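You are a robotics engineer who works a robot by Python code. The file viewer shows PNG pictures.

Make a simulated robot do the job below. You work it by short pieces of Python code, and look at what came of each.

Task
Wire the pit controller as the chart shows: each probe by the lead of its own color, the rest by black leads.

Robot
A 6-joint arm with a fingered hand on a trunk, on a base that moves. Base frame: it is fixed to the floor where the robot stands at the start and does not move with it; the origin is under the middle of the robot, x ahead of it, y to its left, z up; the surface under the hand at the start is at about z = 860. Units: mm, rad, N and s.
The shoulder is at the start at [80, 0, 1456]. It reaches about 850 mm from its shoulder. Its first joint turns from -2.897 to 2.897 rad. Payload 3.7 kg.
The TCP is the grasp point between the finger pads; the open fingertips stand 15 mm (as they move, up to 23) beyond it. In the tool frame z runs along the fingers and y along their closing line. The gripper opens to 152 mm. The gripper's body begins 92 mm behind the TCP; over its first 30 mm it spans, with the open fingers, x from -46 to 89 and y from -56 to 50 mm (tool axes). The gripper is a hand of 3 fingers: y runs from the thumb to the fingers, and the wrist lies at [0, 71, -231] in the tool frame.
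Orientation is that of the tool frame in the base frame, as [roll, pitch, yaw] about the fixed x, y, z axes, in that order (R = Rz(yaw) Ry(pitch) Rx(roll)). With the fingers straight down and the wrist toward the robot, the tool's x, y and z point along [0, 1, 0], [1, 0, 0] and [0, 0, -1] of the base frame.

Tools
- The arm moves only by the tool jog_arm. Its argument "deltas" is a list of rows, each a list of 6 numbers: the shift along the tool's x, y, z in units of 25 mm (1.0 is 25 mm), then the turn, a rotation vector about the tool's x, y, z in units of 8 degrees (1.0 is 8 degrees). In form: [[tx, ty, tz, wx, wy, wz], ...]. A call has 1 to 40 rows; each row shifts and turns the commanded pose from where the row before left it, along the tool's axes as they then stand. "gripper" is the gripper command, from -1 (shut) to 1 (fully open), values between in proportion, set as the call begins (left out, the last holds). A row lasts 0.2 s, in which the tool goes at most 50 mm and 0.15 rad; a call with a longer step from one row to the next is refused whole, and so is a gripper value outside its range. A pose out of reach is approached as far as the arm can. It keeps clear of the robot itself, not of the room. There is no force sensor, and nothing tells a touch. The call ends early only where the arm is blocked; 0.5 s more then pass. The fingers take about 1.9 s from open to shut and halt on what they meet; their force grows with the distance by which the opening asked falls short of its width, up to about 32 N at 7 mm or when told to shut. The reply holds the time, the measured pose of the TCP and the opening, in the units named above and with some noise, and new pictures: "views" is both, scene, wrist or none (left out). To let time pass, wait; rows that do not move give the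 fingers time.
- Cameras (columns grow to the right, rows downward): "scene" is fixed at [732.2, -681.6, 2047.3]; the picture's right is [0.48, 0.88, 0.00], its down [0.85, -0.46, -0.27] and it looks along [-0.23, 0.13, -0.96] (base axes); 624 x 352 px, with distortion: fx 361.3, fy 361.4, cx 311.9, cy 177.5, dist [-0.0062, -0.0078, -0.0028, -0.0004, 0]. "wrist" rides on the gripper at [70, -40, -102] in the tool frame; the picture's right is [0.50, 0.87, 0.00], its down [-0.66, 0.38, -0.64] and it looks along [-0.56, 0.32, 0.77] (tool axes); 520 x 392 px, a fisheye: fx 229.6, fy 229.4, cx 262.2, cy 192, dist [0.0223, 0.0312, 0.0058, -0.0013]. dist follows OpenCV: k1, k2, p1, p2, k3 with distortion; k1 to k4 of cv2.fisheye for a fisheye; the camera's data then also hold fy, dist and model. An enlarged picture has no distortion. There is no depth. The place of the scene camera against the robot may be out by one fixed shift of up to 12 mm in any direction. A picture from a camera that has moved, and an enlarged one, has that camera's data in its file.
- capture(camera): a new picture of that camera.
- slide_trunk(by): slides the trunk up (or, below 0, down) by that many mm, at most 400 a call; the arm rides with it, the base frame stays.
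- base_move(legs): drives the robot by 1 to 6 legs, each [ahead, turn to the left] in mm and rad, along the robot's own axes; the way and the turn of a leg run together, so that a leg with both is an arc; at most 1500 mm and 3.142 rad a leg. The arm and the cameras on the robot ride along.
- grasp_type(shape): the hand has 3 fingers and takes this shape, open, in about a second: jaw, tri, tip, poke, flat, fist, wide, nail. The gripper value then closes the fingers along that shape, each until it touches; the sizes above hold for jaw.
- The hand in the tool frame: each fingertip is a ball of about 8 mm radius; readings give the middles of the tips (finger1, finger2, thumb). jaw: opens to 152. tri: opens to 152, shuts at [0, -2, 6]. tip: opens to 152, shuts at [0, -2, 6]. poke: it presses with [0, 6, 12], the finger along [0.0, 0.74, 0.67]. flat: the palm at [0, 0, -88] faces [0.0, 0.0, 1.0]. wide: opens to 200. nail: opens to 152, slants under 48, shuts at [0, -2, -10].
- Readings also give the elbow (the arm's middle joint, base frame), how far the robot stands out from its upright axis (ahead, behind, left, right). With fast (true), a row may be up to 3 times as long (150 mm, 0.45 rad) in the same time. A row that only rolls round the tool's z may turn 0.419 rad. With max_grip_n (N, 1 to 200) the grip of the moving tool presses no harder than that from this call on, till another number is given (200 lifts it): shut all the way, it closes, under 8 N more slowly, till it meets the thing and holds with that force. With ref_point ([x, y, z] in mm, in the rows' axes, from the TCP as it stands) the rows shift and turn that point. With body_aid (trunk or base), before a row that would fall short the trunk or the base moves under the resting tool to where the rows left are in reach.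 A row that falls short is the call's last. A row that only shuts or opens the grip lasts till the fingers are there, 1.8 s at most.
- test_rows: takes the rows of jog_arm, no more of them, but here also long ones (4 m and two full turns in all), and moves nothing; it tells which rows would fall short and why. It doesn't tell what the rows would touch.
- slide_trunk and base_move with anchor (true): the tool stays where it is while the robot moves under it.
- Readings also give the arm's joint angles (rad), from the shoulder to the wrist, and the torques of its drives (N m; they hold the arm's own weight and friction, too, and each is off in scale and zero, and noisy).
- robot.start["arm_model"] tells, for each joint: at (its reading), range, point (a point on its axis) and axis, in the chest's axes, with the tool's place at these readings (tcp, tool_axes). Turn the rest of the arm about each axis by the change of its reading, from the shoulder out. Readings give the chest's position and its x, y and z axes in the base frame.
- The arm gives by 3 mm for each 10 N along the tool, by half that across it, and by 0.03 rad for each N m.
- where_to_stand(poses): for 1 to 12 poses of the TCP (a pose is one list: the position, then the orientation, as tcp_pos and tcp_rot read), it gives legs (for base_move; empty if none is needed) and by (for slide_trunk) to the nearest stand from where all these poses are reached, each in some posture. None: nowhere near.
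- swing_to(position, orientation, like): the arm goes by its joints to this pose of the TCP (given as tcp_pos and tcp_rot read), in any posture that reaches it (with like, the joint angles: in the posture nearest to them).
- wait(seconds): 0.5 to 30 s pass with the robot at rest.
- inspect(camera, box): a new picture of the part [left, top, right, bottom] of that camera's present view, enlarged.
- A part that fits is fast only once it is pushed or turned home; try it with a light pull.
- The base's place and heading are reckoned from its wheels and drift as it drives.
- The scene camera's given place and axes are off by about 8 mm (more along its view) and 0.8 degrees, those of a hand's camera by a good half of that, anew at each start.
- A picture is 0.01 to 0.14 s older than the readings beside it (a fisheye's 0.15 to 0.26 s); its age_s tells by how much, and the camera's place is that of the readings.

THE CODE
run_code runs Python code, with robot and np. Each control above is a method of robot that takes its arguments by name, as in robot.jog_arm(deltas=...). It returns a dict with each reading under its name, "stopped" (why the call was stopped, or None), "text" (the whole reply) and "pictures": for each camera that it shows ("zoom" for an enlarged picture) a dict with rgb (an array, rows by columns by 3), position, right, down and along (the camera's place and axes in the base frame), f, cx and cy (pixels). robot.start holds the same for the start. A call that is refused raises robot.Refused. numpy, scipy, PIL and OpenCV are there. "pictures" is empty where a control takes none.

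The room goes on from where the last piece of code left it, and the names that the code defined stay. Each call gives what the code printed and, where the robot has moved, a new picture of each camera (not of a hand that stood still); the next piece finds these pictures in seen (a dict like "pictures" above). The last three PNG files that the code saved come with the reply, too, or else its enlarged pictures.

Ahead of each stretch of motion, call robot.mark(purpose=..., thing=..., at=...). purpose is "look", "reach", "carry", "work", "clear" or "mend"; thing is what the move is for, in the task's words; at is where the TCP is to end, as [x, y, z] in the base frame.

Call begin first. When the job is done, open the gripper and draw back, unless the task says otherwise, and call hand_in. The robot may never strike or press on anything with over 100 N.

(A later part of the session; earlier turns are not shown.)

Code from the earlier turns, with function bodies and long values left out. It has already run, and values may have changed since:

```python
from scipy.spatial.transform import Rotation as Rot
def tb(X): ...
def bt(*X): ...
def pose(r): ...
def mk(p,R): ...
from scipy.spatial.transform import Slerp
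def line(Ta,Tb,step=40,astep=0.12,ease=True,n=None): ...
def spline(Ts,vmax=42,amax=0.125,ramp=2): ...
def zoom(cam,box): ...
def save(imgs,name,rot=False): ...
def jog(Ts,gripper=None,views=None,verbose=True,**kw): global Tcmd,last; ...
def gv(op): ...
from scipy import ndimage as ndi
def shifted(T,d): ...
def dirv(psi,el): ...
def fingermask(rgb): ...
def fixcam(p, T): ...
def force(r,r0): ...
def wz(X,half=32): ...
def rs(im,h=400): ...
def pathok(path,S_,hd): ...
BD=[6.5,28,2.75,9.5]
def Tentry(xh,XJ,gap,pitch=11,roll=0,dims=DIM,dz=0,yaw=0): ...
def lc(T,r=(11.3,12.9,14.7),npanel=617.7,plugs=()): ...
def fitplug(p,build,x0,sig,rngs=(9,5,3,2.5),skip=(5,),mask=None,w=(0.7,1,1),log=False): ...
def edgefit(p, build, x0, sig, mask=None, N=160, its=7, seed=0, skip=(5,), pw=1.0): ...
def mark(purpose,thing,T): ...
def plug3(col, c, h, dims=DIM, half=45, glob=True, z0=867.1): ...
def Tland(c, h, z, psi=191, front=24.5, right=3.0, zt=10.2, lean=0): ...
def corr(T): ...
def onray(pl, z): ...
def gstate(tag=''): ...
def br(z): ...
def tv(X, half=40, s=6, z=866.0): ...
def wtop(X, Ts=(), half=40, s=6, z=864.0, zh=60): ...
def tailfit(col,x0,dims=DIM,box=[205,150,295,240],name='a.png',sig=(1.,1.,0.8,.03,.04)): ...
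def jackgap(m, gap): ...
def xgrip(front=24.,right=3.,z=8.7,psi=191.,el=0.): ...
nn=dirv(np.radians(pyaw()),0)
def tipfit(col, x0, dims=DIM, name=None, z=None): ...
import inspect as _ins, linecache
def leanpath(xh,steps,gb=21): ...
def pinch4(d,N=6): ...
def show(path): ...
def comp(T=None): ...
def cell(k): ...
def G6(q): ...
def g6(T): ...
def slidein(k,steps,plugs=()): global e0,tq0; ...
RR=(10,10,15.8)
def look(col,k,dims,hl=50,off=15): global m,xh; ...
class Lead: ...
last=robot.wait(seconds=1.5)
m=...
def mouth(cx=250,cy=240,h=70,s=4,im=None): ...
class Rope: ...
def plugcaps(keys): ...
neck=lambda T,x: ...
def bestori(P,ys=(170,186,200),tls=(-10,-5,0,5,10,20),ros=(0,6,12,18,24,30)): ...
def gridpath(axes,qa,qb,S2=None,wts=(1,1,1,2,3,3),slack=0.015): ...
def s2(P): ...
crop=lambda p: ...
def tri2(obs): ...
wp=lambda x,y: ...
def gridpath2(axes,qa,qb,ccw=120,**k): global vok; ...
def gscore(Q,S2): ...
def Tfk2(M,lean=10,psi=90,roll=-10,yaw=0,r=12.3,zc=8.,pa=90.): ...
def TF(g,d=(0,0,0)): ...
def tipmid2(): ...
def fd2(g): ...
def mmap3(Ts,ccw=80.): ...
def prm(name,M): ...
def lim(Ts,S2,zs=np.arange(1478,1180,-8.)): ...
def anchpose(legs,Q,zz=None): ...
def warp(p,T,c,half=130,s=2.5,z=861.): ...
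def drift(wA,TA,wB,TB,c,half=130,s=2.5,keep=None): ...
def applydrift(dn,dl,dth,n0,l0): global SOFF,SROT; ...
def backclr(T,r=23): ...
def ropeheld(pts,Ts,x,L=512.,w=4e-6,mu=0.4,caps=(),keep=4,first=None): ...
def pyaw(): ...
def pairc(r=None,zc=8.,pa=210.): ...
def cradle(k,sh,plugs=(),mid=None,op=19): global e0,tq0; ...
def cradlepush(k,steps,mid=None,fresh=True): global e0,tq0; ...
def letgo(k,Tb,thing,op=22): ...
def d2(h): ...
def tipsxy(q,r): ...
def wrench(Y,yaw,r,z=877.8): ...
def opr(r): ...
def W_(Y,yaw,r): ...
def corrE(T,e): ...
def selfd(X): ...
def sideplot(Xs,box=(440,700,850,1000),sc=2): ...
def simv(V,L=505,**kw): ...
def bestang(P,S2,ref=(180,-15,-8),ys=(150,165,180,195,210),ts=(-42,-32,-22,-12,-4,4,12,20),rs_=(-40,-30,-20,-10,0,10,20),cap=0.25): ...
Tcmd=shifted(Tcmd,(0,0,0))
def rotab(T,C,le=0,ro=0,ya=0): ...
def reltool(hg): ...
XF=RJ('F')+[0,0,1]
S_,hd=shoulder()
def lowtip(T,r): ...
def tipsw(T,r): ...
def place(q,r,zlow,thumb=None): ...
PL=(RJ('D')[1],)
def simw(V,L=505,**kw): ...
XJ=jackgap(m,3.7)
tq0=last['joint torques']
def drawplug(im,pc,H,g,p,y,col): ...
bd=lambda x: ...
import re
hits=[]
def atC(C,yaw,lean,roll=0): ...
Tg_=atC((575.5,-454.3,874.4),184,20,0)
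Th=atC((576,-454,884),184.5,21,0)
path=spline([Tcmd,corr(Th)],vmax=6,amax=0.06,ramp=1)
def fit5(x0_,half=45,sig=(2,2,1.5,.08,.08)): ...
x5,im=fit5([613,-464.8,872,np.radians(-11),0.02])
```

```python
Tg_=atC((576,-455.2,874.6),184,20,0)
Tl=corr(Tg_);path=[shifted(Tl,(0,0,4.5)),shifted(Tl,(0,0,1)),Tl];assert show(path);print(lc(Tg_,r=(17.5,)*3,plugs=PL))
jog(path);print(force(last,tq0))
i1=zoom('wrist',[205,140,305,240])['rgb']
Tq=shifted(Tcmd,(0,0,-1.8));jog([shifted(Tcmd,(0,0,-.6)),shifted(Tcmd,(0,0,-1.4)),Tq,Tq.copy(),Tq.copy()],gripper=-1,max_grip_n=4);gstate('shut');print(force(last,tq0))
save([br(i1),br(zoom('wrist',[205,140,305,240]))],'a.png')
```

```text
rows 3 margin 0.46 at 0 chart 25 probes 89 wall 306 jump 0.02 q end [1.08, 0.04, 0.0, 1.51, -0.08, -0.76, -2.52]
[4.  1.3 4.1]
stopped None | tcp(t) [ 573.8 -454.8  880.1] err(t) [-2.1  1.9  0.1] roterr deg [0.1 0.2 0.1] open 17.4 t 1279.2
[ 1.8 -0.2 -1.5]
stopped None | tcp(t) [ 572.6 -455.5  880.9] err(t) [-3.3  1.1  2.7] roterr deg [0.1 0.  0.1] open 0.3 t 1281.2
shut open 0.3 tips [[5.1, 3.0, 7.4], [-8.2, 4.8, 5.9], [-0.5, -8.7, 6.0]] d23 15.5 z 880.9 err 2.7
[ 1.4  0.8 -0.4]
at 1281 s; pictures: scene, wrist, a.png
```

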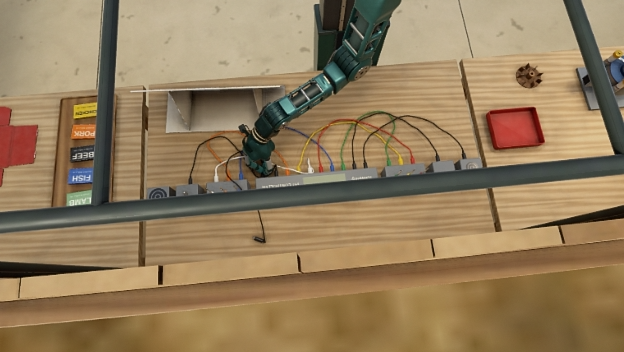

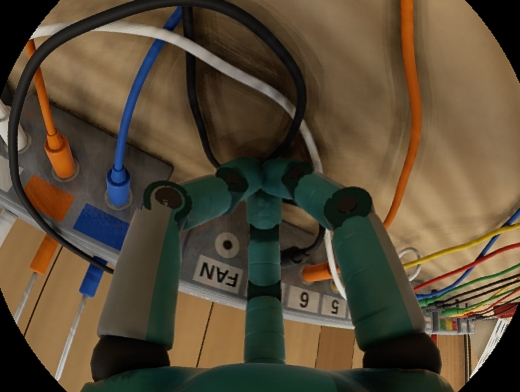

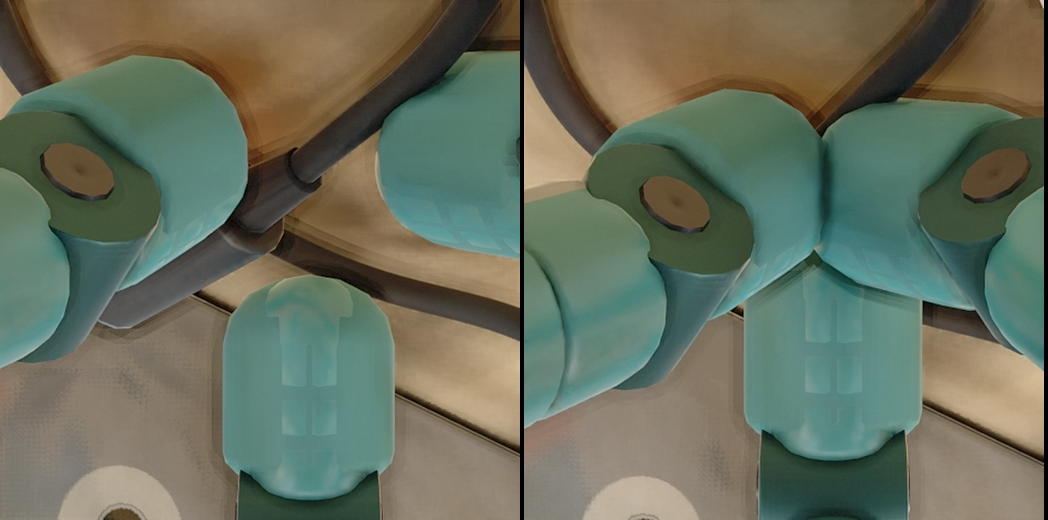

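```python
q0=g6(Tcmd);Ts=[Tcmd.copy()]+[G6(q0+d_) for d_ in([-10,-3,0,3,0,0],[-20,-8,-.3,8,-1,0],[-29,-13,-.6,12,-2,0])]
mark('mend','black FAN lead cord',Ts[-1])
path=spline(Ts,vmax=5,amax=0.08,ramp=1);assert show(path)
jog(path,gripper=-1);gstate();print(force(last,tq0))
save([br(zoom('wrist',[180,110,330,260])),tv((565,-465),half=55,s=4.7)],'a.png')
```

```text
rows 8 margin -0.01 at 7 chart -1 probes 91 wall 308 jump 0.08 q end [1.2, 0.04, 0.0, 1.49, 0.21, -0.72, -3.01]
Traceback (most recent call last):
  File "code855", line 3, in <module>
    path=spline(Ts,vmax=5,amax=0.08,ramp=1);assert show(path)
                                                   ~~~~^^^^^^
AssertionError
at 1281 s; pictures: none, as the robot has not moved
```

```python
for d_ in ([-29,-13,-.6,12,-2,0],[-29,-13,-.6,4,-5,0],[-29,-13,-.6,0,-5,0],[-29,-13,-.6,6,-8,0],[-27,-13,-.6,6,-6,0],[-27,-13,-.6,6,-10,0]):
    print(d_,end=' ');show([G6(q0+d_)])
for y_ in (178,184,190,196,202):
    T=G6([560,-466,876,y_,0,0]);print(y_,lc(T,r=(19.5,)*3,plugs=PL),end=' ');show([T])
```

```text
[-29, -13, -0.6, 12, -2, 0] rows 1 margin -0.01 at 0 chart -1 probes 106 wall 333 jump 0.00 q end [1.2, 0.04, 0.0, 1.49, 0.21, -0.72, -3.01]
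[-29, -13, -0.6, 4, -5, 0] rows 1 margin 0.29 at 0 chart 12 probes 103 wall 330 jump 0.00 q end [1.14, 0.06, 0.0, 1.5, -0.04, -0.78, -2.71]
[-29, -13, -0.6, 0, -5, 0] rows 1 margin 0.41 at 0 chart 14 probes 103 wall 330 jump 0.00 q end [1.13, 0.06, 0.0, 1.5, -0.11, -0.81, -2.6]
[-29, -13, -0.6, 6, -8, 0] rows 1 margin 0.28 at 0 chart 15 probes 101 wall 328 jump 0.00 q end [1.11, 0.07, 0.0, 1.49, -0.08, -0.81, -2.72]
[-27, -13, -0.6, 6, -6, 0] rows 1 margin 0.26 at 0 chart 13 probes 100 wall 327 jump 0.00 q end [1.13, 0.06, 0.0, 1.49, -0.03, -0.78, -2.74]
[-27, -13, -0.6, 6, -10, 0] rows 1 margin 0.31 at 0 chart 19 probes 96 wall 324 jump 0.00 q end [1.09, 0.08, 0.0, 1.49, -0.13, -0.83, -2.69]
178 [-3.5  1.8 11.6] rows 1 margin 0.60 at 0 chart 57 probes 71 wall 291 jump 0.00 q end [0.92, 0.18, 0.0, 1.37, -0.51, -1.05, -2.29]
184 [-0.6  1.8  7.7] rows 1 margin 0.59 at 0 chart 54 probes 71 wall 293 jump 0.00 q end [0.94, 0.17, 0.0, 1.39, -0.44, -1.0, -2.42]
190 [2.8 1.8 4.1] rows 1 margin 0.45 at 0 chart 50 probes 71 wall 293 jump 0.00 q end [0.95, 0.16, 0.0, 1.4, -0.36, -0.95, -2.55]
196 [6.6 1.8 0.9] rows 1 margin 0.30 at 0 chart 46 probes 71 wall 293 jump 0.00 q end [0.97, 0.15, 0.0, 1.42, -0.28, -0.92, -2.7]
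202 [10.8  1.8 -1.7] rows 1 margin 0.14 at 0 chart 41 probes 71 wall 293 jump 0.00 q end [0.99, 0.14, 0.0, 1.43, -0.18, -0.89, -2.86]
at 1281 s; pictures: none, as the robot has not moved
```

```python
q0=g6(Tcmd);Ts=[Tcmd.copy()]+[G6(q0+d_) for d_ in([-9,-4,-.2,1.5,-3,0],[-18,-9,-.5,3.5,-5.5,0],[-27,-15,-.8,5,-8,0])]
path=spline(Ts,vmax=5,amax=0.08,ramp=1);assert show(path)
jog(path,gripper=-1);gstate();print(force(last,tq0))
save([br(zoom('wrist',[180,110,330,260])),tv((565,-465),half=55,s=4.7)],'a.png')
```

```text
rows 8 margin 0.31 at 7 chart 16 probes 90 wall 307 jump 0.03 q end [1.11, 0.08, 0.0, 1.48, -0.1, -0.81, -2.69]
stopped None | tcp(t) [ 545.9 -470.6  877.2] err(t) [-3.1  1.1 -0.2] roterr deg [ 0.4 -0.2 -0.1] open 0.0 t 1283.1
 open 0.0 tips [[5.1, 3.0, 7.4], [-8.2, 4.8, 5.9], [-0.5, -8.7, 6.0]] d23 15.5 z 877.2 err -0.2
[-0.   0.2 -1.3]
at 1283 s; pictures: scene, wrist, a.png
```

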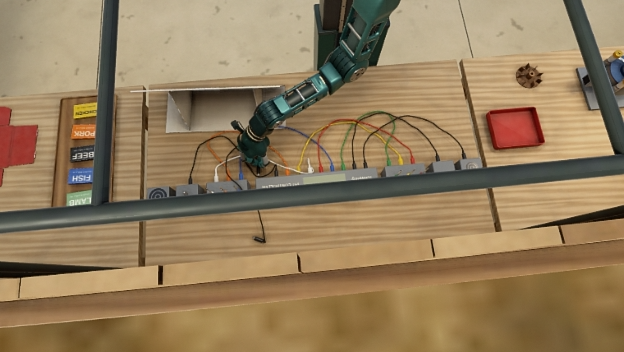

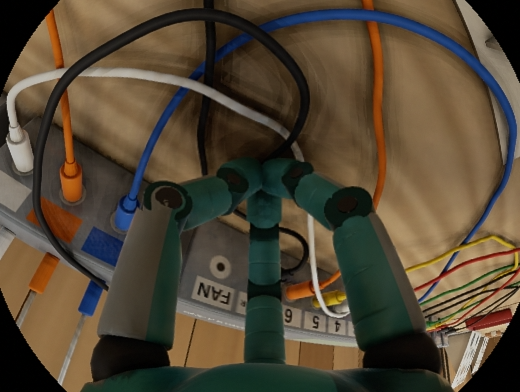

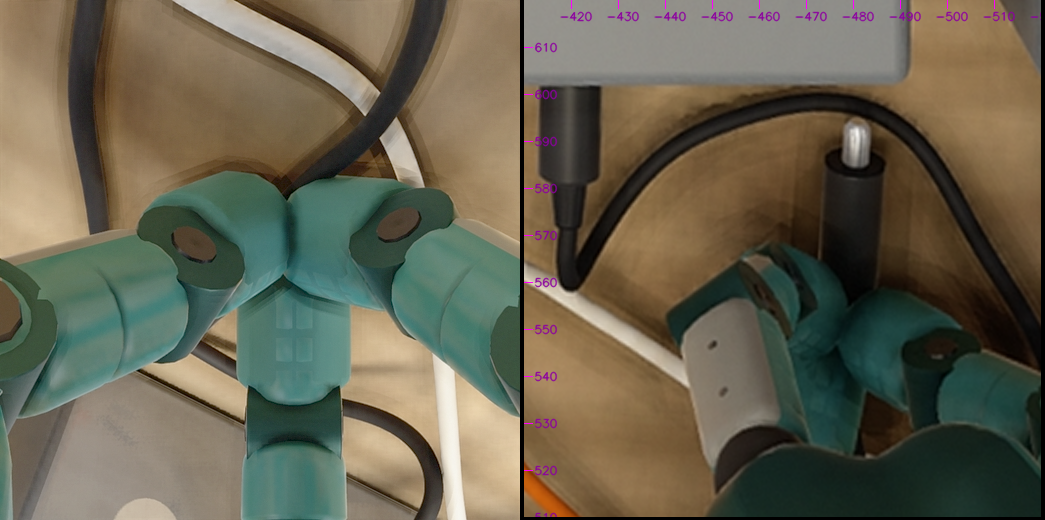

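```python
Th=Tland((571,-475),-4,867.1,190,26.3,3.3,27);print(g6(Th),lc(Th,r=(21,)*3,plugs=PL))
mark('reach','black FAN lead plug',Tland((571,-475),-4,867.1,189,26,3.5,6.5))
T1=shifted(Tcmd,(0,0,4));Tk=corr(Th)
path=[shifted(Tcmd,(0,0,1.5)),T1]+spline([T1,mk(T1[:3,3]*0.65+Tk[:3,3]*0.35+bt(0,0,4),Slerp([0,1],Rot.from_matrix([T1[:3,:3],Tk[:3,:3]]))(0.4).as_matrix()),Tk],vmax=7,amax=0.07,ramp=1);assert show(path)
print([lc(T,r=(21,)*3,plugs=PL).tolist() for T in path])
jog(path,gripper=gv(24));gstate()
pl=plug3('black',(571,-475),-4,BD)
save([rs(pl['im'],560),wtop((565,-470),[(Tland(onray(pl,867.1),pl['h'],867.1,189,26,3.5,6.5),19.5)],half=45,s=6.2,z=865,zh=80)],'a.png')
```

```text
[ 559.  -470.9  894.1  186.    -0.    -0. ] [ 0.7 19.9 17.9]
rows 7 margin 0.31 at 1 chart 15 probes 67 wall 291 jump 0.08 q end [0.94, 0.17, 0.0, 1.45, -0.41, -1.04, -2.49]
[[22.2, 0.7, 15.9], [22.2, 3.2, 17.2], [19.900000000000002, 6.3, 17.6], [14.3, 12.3, 18.3], [7.8999999999999995, 16.2, 18.4], [1.0999999999999996, 19.2, 18.6], [-2.5, 20.0, 18.7]]
stopped None | tcp(t) [ 560.1 -470.9  894.4] err(t) [-1.9  1.   0.1] roterr deg [0.3 0.  0.1] open 25.2 t 1285.0
 open 25.2 tips [[17.0, 9.6, 6.6], [-17.2, 10.3, 5.5], [-0.8, -21.7, 6.0]] d23 36.0 z 894.4 err 0.1
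black (575.1,-474.5,866.7) h -3.0 | in tool: front 29.3 right 2.8 z 27.6 psi 189.2 (36, 0.2)
at 1285 s; pictures: scene, wrist, a.png
```

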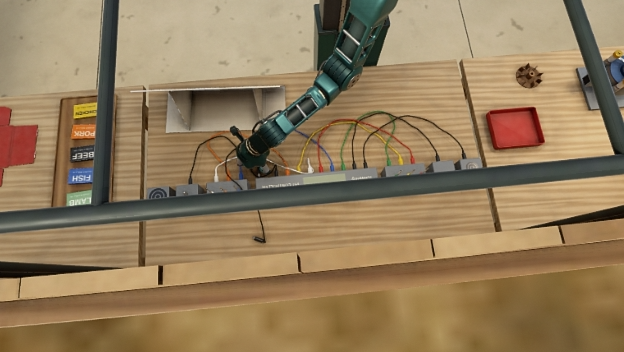

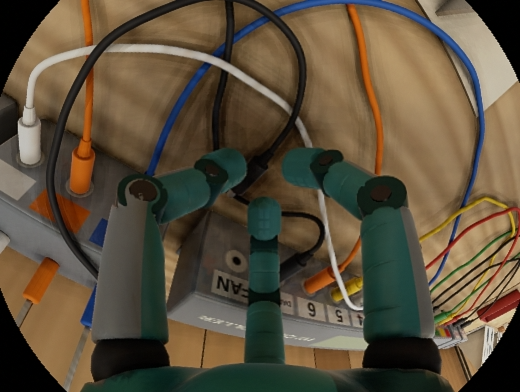

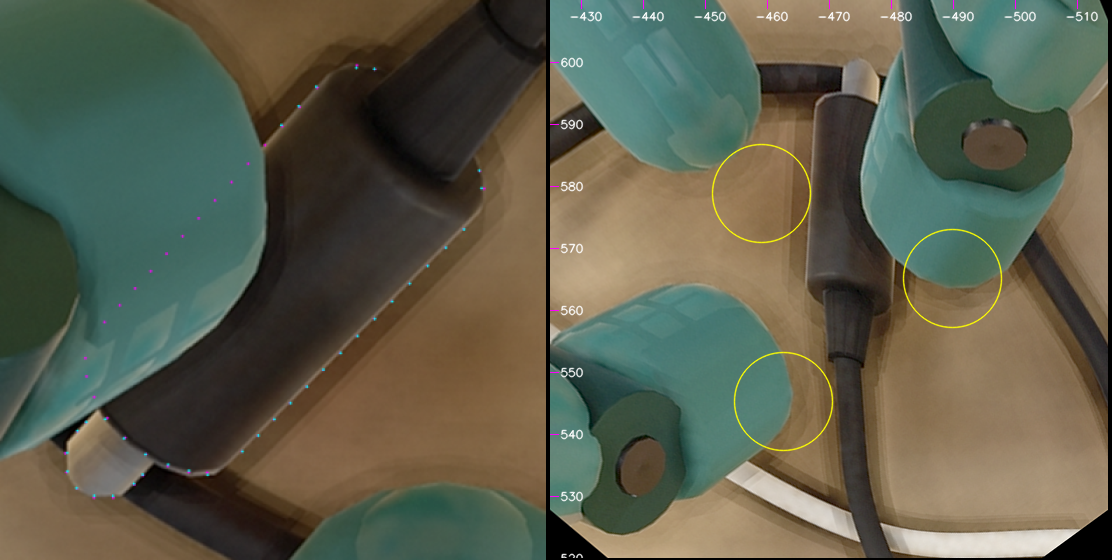

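```python
Tw_=Tland(onray(pl,867.1),pl['h'],867.1,190,26,3.5,7.0,1.2);print(g6(Tw_),lc(Tw_,r=(19.5,)*3,plugs=PL),tipsw(Tw_,19.5))
Tl=corr(Tw_)
path=line(Tcmd,shifted(Tl,(0,0,6)),step=12,astep=0.1)+[shifted(Tl,(0,0,1.5)),Tl];assert show(path)
jog(path,gripper=gv(22));print(force(last,tq0));gstate()
y=tailfit('black',xgrip(26,3.5,8,190,-1),BD)
```

```text
[ 562.9 -470.5  873.6  187.     1.2   -0.1] [-1.  -1.   9.2] [[ 545.1 -462.9  866.9]
 [ 578.6 -458.8  867.6]
 [ 565.4 -489.9  867.3]]
rows 4 margin 0.51 at 0 chart 50 probes 67 wall 291 jump 0.04 q end [0.95, 0.17, 0.0, 1.37, -0.4, -0.94, -2.47]
stopped None | tcp(t) [ 561.9 -470.4  875.5] err(t) [-2.9  1.1  2. ] roterr deg [0.  0.1 0. ] open 21.9 t 1286.2
[-0.8  0.1 -2.3]
 open 21.9 tips [[14.9, 9.0, 6.1], [-15.9, 8.8, 5.4], [-0.3, -19.0, 5.8]] d23 31.9 z 875.5 err 2.0
front 25.8 right 4.3 z 8.9 psi 188.2 el 1.7 (26, 0.3) tip [-34.3  -9.3   9.2]
at 1286 s; pictures: scene, wrist, a.png
```

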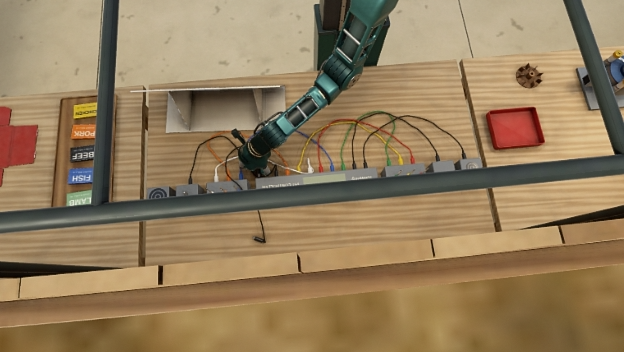

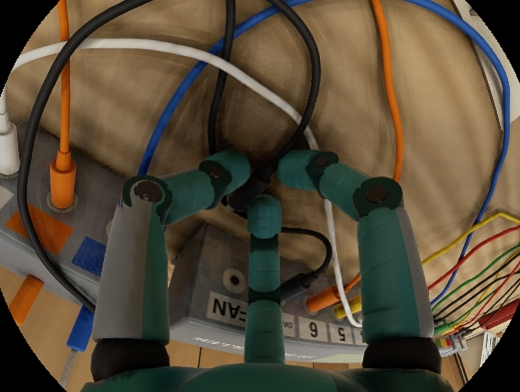

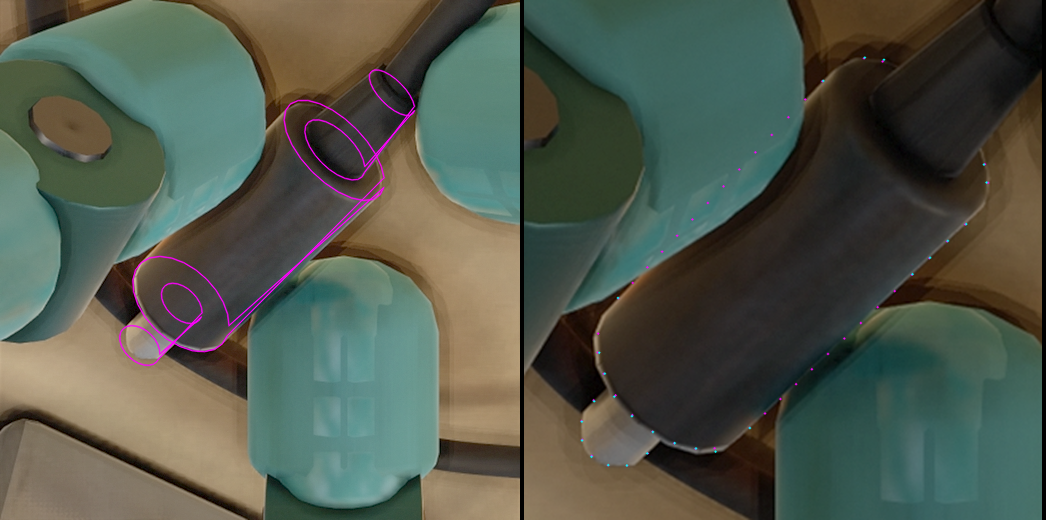

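```python
pinch4([0,0,.2])
y=tailfit('black',xgrip(25.8,4.5,9.2,189,1.7),BD,name='c.png')
```

```text
shut open 13.6 tips [[8.7, 5.5, 3.9], [-10.6, 6.7, 5.5], [0.2, -16.7, 6.2]] d23 25.8 z 875.7 err 2.0
[-0.2  0.5 -1.2]
front 26.3 right 5.3 z 8.8 psi 188.2 el 1.5 (20, 0.29) tip [-34.7 -10.4   9.1]
at 1288 s; pictures: scene, wrist, c.png
```

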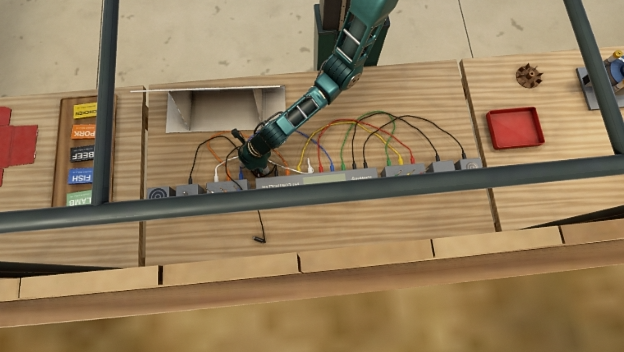

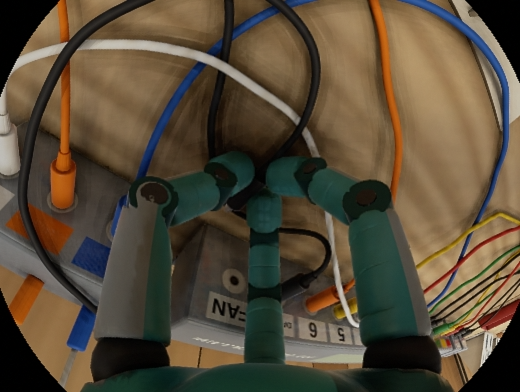

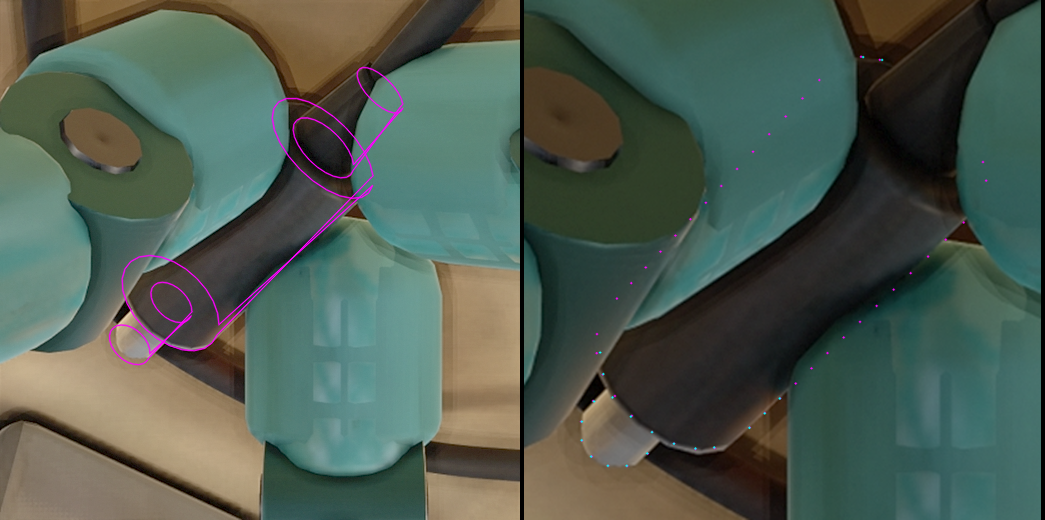

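```python
mark('carry','black FAN lead plug',Tentry(y,XF,11,4.5,0,BD))
i1=zoom('wrist',[205,150,295,240])['rgb']
path=[shifted(Tcmd,d_) for d_ in((0,0,2),(0,0,5),(-.5,1,11),(-1,3,18))];assert show(path)
jog(path,gripper=gv(7.5),max_grip_n=7,verbose=False);gstate('up')
xh=tipfit('black',y,BD,name='a.png')
print(XF)
```

```text
rows 4 margin 0.50 at 3 chart 49 probes 67 wall 291 jump 0.04 q end [0.95, 0.16, 0.0, 1.45, -0.38, -1.01, -2.5]
up open 13.4 tips [[7.2, 3.7, 3.9], [-8.8, 5.0, 4.4], [0.2, -16.7, 6.2]] d23 23.6 z 890.4 err -1.3
front 25.4 right 6.7 z 9.1 psi 187.2 el 2.4 (14, 0.26) tip [-33.7 -11.    9.5]
[ 620.2 -453.6  901.3]
at 1289 s; pictures: scene, wrist, a.png
```

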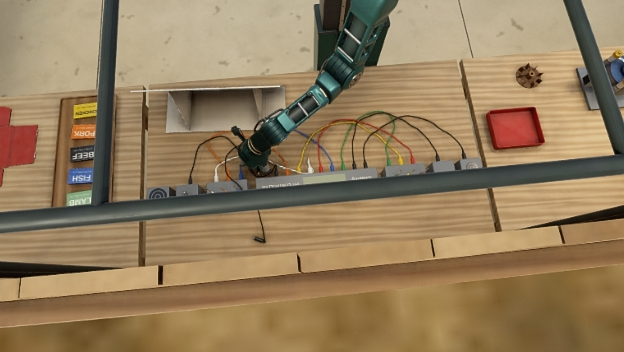

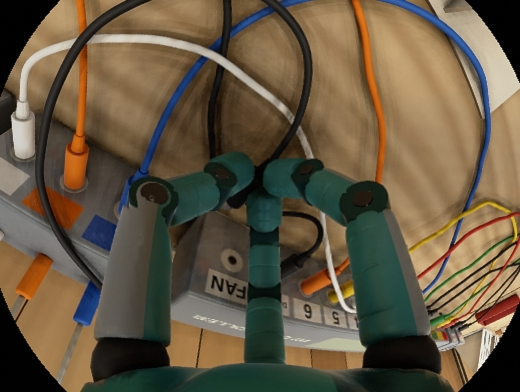

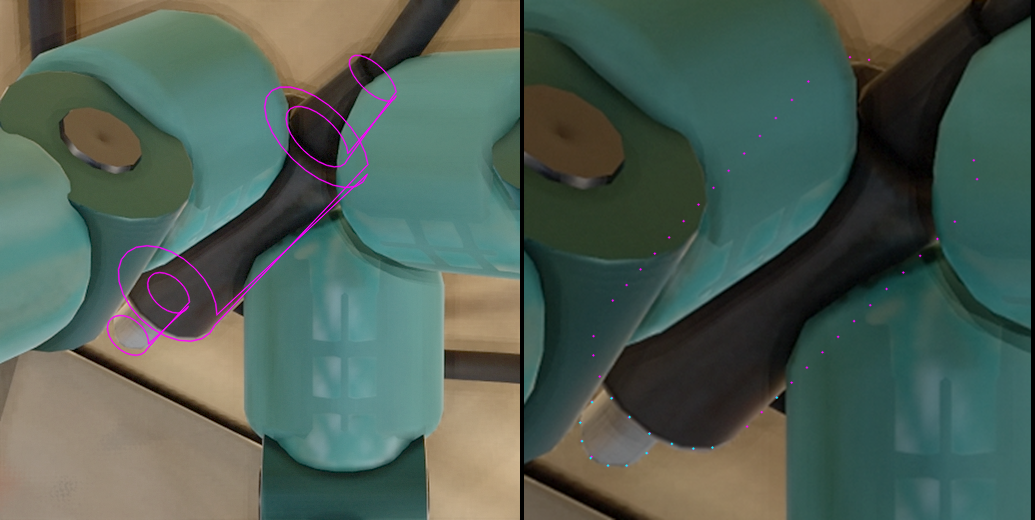

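```python
print(XJ);XJ=np.array([621.6,-452.5,901.3])
Te=corr(Tentry(xh,XJ,9,4.5,0,BD))
path=spline([Tcmd,shifted(Te,(-8,-4,-3)),Te],vmax=9,amax=0.07,ramp=1);assert show(path);print([lc(T,r=RR,npanel=XJ[0],plugs=PL).tolist() for T in path])
jog(path,gripper=gv(7.5),max_grip_n=7);gstate()
look('black','F',BD,off=0)
```

```text
[ 622.6 -451.8  900.9]
rows 5 margin 0.49 at 1 chart 48 probes 72 wall 286 jump 0.05 q end [0.93, 0.1, 0.0, 1.59, -0.31, -1.03, -2.48]
[[7.8999999999999995, 19.7, 18.7], [8.399999999999999, 24.2, 16.5], [9.0, 28.3, 14.0], [5.999999999999999, 31.4, 11.6], [3.3, 32.5, 10.3]]
stopped None | tcp(t) [ 577.8 -447.4  909. ] err(t) [-2.6  0.7  1.3] roterr deg [0.  0.3 0. ] open 13.4 t 1290.2
 open 13.4 tips [[7.2, 3.7, 3.9], [-8.8, 5.0, 4.4], [0.2, -16.7, 6.2]] d23 23.6 z 909.0 err 1.3
front 26.6 right 6.1 z 10.4 psi 187.5 el 1.7 (14, 0.16) tip [-35.  -10.7  10.6]
front [-25.5  -9.5  10.4] psi 187.5 el 1.7 tip [-35.  -10.7  10.6] (14, 0.15)
jack [ 623.  -451.5  902.8] (39, 30, 0.26) tip-jack [-8.2 -2.2 -0.3] plug yaw -0.4 pitch 4.9
[ 577.8 -447.4  909. ] [-2.6  0.7  1.3]
at 1290 s; pictures: scene, wrist, a.png, b.png
```

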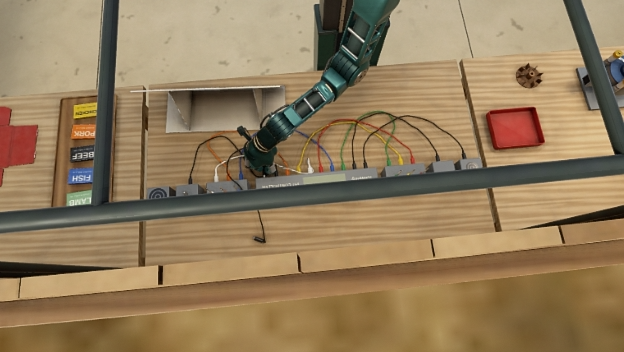

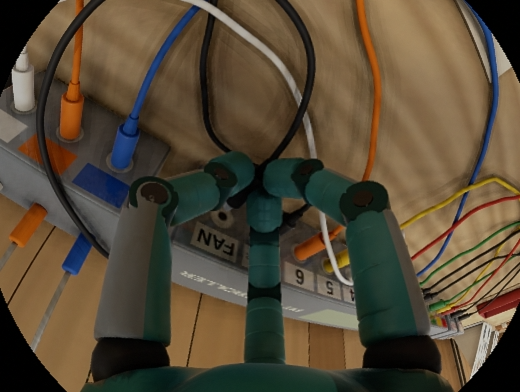

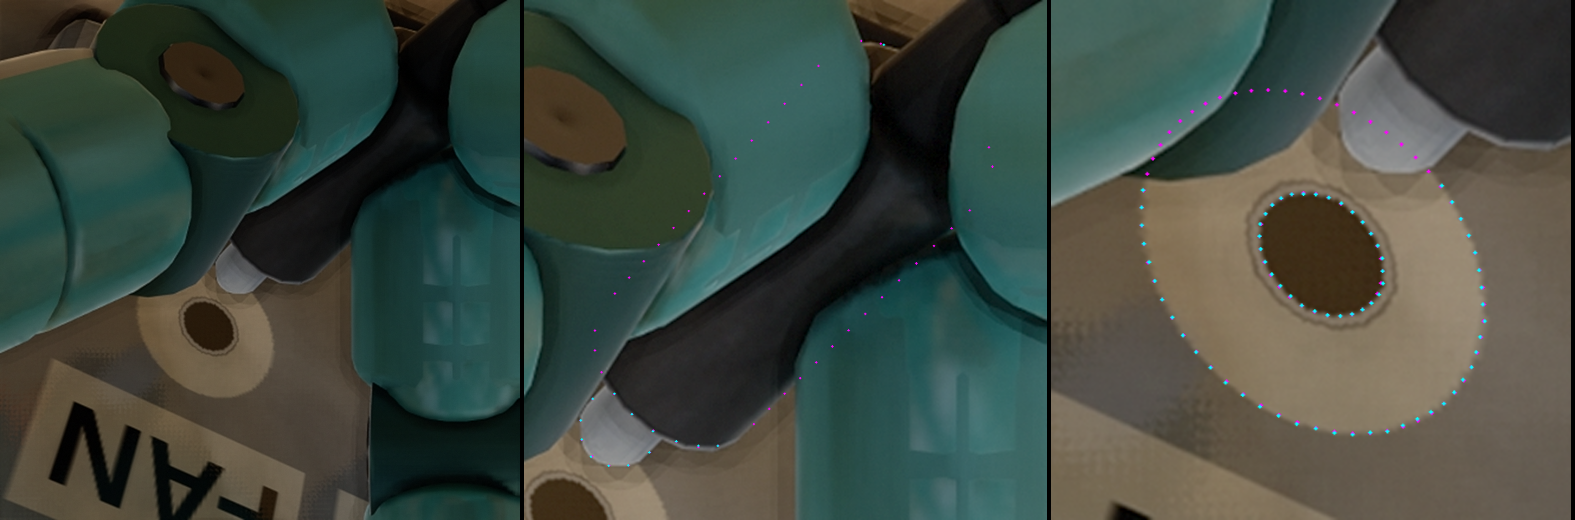

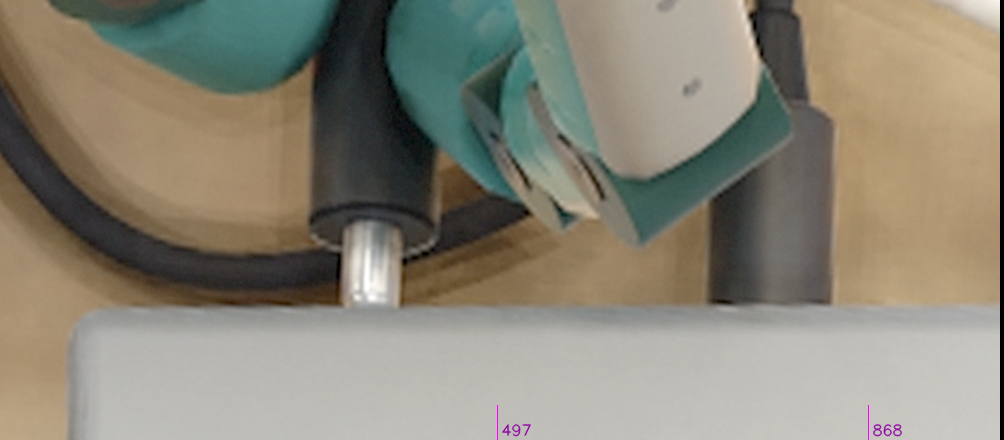

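```python
XJ=jackgap(m,7.4)
Te=corr(Tentry(xh,XJ,3.0,4.0,0,BD));print(tb(Te[:3,3]-Tcmd[:3,3]))
path=line(Tcmd,Te,n=2);assert show(path);print(lc(Tentry(xh,XJ,3.0,4.0,0,BD),r=RR,npanel=XJ[0],plugs=PL))
jog(path,gripper=gv(7.5),max_grip_n=7);gstate()
look('black','F',BD,off=0)
```

```text
ray [ 0.7  0.3 -0.6] jack [ 622.2 -451.9  903.5] tip-jack [-7.4 -1.8 -0.9]
[4.5 1.6 1.5]
rows 2 margin 0.52 at 0 chart 57 probes 74 wall 280 jump 0.01 q end [0.91, 0.11, 0.0, 1.58, -0.33, -1.05, -2.48]
[ 2.8 35.5  9. ]
stopped None | tcp(t) [ 582.2 -446.7  908.9] err(t) [-2.7 -0.2 -0.4] roterr deg [-0.  -0.2 -0.1] open 13.4 t 1290.9
 open 13.4 tips [[7.2, 3.7, 3.9], [-8.8, 5.0, 4.4], [0.2, -16.7, 6.2]] d23 23.6 z 908.9 err -0.4
front 27.0 right 5.6 z 10.7 psi 188.0 el 1.7 (17, 0.17) tip [-35.3 -10.6  11. ]
front [-25.9  -9.3  10.7] psi 188.0 el 1.7 tip [-35.3 -10.6  11. ] (18, 0.21)
jack [ 621.4 -453.4  901.6] (28, 10, 0.26) tip-jack [-1.8  0.7  0.3] plug yaw -0.6 pitch 4.5
[ 582.2 -446.7  908.9] [-2.7 -0.2 -0.4]
at 1291 s; pictures: scene, wrist, a.png, b.png
```

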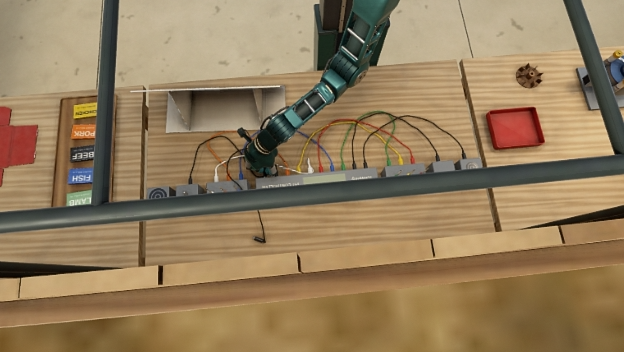

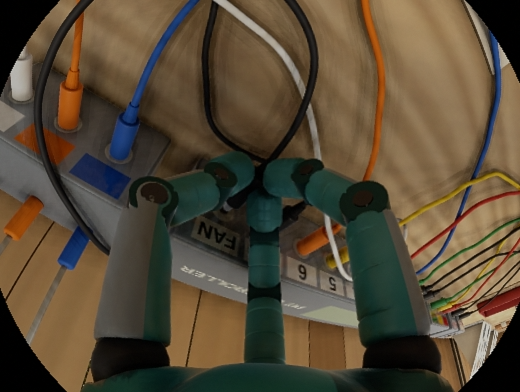

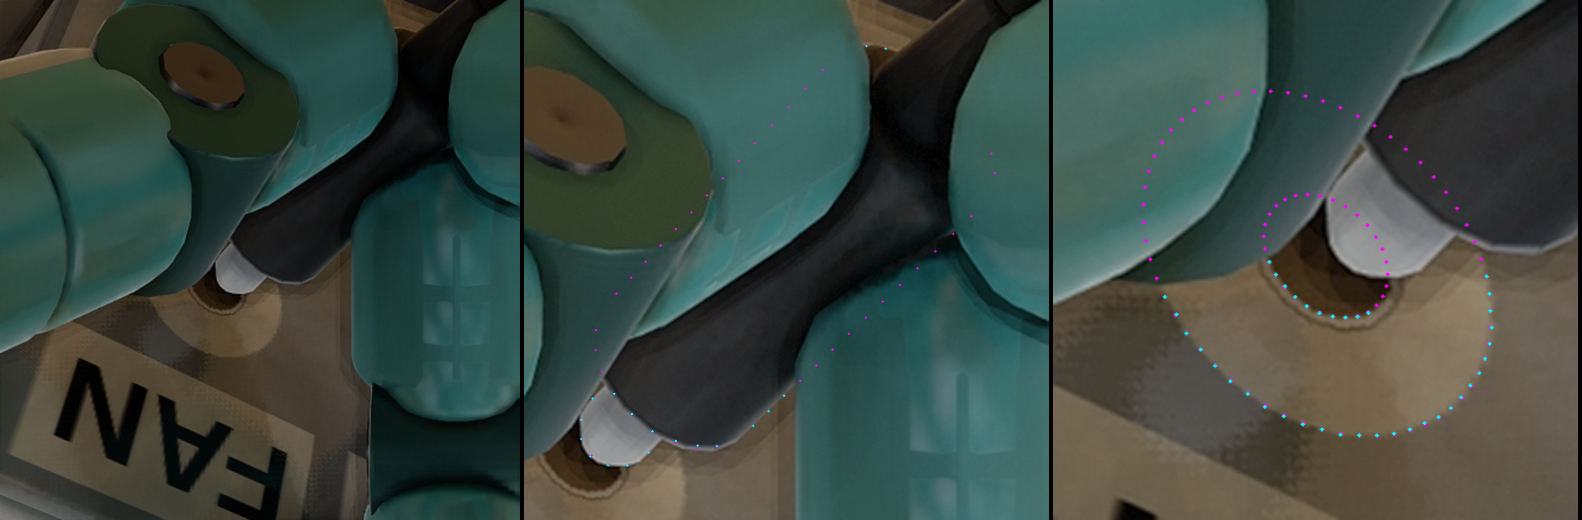

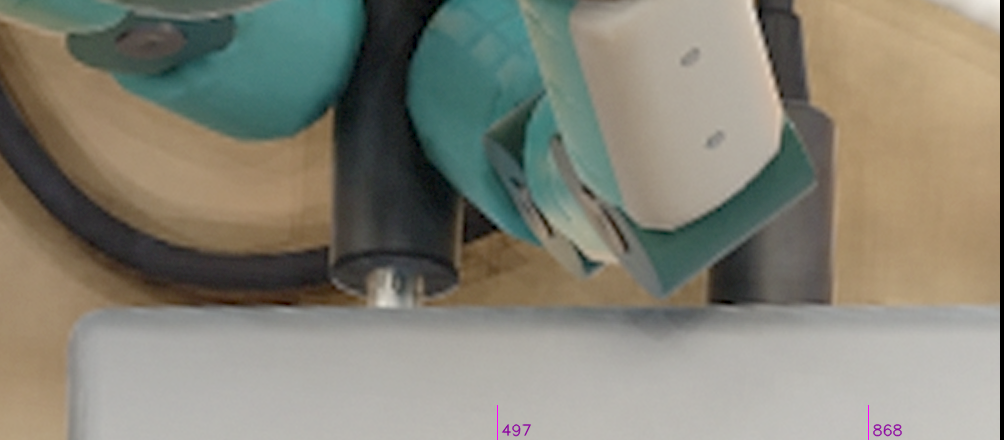

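```python
XJ=jackgap(m,2.6);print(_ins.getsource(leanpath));print(nn)
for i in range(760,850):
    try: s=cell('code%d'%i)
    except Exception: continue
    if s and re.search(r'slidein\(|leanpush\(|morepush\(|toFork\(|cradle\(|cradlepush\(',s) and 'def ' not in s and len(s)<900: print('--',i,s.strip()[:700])
```

```text
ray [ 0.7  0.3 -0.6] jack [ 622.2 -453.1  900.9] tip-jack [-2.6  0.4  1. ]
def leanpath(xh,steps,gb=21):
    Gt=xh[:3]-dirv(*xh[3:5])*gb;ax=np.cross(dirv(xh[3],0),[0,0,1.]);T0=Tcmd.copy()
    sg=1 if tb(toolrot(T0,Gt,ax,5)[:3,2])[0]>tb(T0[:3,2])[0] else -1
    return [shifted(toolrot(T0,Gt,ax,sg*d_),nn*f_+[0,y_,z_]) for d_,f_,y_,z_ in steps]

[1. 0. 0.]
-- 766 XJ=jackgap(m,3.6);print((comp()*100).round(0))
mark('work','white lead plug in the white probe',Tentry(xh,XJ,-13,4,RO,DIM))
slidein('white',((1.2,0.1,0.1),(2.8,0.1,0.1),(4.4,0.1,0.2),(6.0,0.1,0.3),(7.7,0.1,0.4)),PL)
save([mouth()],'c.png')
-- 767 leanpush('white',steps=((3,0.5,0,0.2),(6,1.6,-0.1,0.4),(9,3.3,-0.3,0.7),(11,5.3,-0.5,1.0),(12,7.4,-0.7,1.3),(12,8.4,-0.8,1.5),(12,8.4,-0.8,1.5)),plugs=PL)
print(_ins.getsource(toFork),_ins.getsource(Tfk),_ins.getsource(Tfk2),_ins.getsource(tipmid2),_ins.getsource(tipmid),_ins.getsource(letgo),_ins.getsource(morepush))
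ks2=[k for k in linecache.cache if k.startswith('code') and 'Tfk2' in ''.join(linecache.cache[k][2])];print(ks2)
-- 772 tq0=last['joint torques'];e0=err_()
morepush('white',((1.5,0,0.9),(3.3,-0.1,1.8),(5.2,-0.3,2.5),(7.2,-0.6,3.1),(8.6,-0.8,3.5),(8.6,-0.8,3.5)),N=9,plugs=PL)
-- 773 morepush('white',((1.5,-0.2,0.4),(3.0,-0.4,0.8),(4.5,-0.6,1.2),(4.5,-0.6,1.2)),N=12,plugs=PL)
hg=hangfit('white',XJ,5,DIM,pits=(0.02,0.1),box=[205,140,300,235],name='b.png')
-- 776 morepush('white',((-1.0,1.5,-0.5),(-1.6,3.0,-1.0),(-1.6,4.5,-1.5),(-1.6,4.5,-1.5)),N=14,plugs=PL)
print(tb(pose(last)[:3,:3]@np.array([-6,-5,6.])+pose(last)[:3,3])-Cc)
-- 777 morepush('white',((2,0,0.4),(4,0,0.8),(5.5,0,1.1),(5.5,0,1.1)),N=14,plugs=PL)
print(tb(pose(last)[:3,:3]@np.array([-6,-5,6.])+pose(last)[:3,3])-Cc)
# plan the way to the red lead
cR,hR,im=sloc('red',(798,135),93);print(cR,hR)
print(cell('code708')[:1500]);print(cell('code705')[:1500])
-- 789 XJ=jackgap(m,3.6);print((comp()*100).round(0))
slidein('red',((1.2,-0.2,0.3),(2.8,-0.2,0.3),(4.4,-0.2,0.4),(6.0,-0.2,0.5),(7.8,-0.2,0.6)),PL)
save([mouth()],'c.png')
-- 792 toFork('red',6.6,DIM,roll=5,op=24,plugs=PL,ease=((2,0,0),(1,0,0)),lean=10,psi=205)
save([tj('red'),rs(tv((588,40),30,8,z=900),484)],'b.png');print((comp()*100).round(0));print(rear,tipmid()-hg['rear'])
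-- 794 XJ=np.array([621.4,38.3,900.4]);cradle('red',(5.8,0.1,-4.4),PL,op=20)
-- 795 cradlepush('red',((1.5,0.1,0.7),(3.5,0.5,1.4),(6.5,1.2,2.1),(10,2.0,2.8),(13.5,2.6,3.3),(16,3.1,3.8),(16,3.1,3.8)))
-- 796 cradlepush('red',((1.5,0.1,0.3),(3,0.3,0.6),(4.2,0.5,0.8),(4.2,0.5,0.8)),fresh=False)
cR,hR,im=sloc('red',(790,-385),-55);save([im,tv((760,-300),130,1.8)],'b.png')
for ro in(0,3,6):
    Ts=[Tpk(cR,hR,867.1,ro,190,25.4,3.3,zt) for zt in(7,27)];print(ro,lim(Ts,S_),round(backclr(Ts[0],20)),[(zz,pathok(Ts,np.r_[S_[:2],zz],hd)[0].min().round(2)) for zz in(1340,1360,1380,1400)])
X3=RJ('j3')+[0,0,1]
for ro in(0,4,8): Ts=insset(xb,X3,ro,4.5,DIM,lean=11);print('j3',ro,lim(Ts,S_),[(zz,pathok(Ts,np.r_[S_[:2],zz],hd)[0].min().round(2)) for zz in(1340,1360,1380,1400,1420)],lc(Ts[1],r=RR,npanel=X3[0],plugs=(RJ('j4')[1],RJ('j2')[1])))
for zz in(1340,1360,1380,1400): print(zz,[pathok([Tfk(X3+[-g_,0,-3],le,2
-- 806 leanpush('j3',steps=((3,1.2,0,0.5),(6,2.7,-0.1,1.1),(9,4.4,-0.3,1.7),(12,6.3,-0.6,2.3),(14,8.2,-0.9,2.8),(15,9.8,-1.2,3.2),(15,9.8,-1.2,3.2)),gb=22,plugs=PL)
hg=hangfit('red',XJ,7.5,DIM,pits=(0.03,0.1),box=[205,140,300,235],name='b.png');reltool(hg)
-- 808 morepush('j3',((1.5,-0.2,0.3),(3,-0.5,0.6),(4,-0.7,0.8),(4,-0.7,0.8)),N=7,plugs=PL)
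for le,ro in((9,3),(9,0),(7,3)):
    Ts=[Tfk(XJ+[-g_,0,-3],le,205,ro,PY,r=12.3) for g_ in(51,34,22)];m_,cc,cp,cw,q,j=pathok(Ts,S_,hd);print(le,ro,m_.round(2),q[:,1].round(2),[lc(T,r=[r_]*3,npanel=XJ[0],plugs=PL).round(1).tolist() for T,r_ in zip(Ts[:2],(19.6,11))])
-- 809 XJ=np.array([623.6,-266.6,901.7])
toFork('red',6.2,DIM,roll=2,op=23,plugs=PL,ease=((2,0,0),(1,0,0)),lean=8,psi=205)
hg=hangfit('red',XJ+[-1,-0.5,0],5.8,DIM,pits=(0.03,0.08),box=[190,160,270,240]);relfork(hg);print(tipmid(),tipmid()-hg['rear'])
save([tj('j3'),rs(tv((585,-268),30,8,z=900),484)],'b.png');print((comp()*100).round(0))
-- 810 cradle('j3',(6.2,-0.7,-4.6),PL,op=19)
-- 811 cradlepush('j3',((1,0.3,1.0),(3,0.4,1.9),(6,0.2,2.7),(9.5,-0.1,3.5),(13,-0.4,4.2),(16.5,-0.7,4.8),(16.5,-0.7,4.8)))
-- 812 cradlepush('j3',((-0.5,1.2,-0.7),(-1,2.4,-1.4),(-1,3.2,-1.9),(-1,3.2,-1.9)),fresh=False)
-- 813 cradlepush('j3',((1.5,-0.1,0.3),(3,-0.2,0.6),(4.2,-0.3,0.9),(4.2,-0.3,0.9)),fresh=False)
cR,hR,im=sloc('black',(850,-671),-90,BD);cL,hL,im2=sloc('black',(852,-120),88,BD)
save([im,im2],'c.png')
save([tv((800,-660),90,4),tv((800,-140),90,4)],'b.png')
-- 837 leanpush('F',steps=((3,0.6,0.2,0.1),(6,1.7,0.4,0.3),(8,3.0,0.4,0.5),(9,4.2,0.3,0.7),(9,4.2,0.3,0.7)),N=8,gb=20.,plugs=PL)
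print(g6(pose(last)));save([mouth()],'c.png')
at 1291 s; pictures: none, as the robot has not moved
```

```python
rr_=[float(np.hypot(*f[:2])) for f in last['fingertips']];print(rr_)
for ro in (-20,-15,-10,-5,0,5,10,15,20):
    o=[]
    for gap,pit in ((2.6,4),(-5.5,4),(-5.5,6.5),(-9.5,4)):
        T=Tentry(xh,XJ,gap,pit,ro,BD);m_,cc,cp,cw,q,j=pathok([T],S_,hd);o.append((lc(T,r=RR,npanel=XJ[0],plugs=PL)[[0,2]].round(1).tolist(),round(float(m_[0]),2),int(cc[0]),int(cp[0])))
    print(ro,o)
```

```text
[8.095060222135473, 10.121264743103996, 16.701197561851664]
-20 [([-5.6, 1.2], 0.38, 93, 96), ([-12.1, 1.2], 0.39, 101, 92), ([-10.4, 0.7], 0.37, 95, 93), ([-14.0, 1.2], 0.4, 105, 89)]
-15 [([-3.2, 3.8], 0.41, 89, 92), ([-9.8, 3.8], 0.42, 93, 88), ([-8.3, 3.2], 0.4, 88, 89), ([-12.7, 3.8], 0.43, 95, 85)]
-10 [([-1.2, 6.4], 0.44, 77, 89), ([-7.8, 6.4], 0.46, 82, 84), ([-6.6, 5.7], 0.44, 76, 85), ([-11.5, 6.4], 0.47, 84, 81)]
-5 [([0.4, 8.2], 0.48, 67, 82), ([-6.5, 8.2], 0.5, 72, 77), ([-5.2, 7.8], 0.48, 65, 80), ([-9.6, 8.2], 0.51, 74, 75)]
0 [([1.8, 9.6], 0.5, 58, 75), ([-5.1, 9.6], 0.53, 63, 69), ([-3.8, 9.2], 0.52, 56, 73), ([-8.7, 9.6], 0.54, 65, 66)]
5 [([3.0, 10.8], 0.45, 50, 67), ([-4.2, 10.7], 0.47, 53, 61), ([-3.0, 10.3], 0.46, 49, 65), ([-7.4, 10.7], 0.48, 55, 59)]
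10 [([3.9, 11.8], 0.4, 40, 61), ([-3.1, 11.6], 0.42, 45, 54), ([-2.1, 11.2], 0.42, 39, 59), ([-6.8, 11.6], 0.43, 47, 51)]
15 [([4.6, 12.5], 0.37, 35, 55), ([-2.6, 12.2], 0.39, 40, 48), ([-1.4, 11.7], 0.38, 33, 52), ([-6.1, 12.2], 0.4, 42, 45)]
20 [([5.1, 13.1], 0.34, 28, 49), ([-2.1, 12.8], 0.36, 32, 42), ([-1.1, 12.2], 0.35, 27, 47), ([-5.5, 12.8], 0.37, 34, 39)]
at 1291 s; pictures: none, as the robot has not moved
```

```python
mark('work','black FAN lead plug in the FAN jack',Tentry(xh,XJ,-9.5,4,0,BD));print((comp()*100).round(0))
slidein('F',((1.2,-0.2,-0.3),(2.6,-0.3,-0.5),(4.2,-0.3,-0.5),(5.6,-0.3,-0.4),(6.8,-0.3,-0.3)),PL)
save([mouth()],'c.png');print(g6(pose(last)))
```

```text
[[ 56. -13.  12.]
 [-13.  45. -16.]
 [ 12. -16.   7.]]
rows 5 margin 0.53 at 0 chart 61 probes 70 wall 273 jump 0.00 q end [0.89, 0.13, 0.0, 1.57, -0.34, -1.05, -2.46]
F [ 6.  -1.4 -1.4] err [-3.1  2.   0.9] [-0.6 34.4  7.9]
 open 13.0 tips [[7.2, 3.7, 3.9], [-7.4, 5.1, 4.2], [0.2, -16.7, 6.2]] d23 23.2 z 909.5 err 0.5
[ 585.9 -445.   909.5  187.5    5.9    0.1]
at 1292 s; pictures: scene, wrist, a.png, c.png
```

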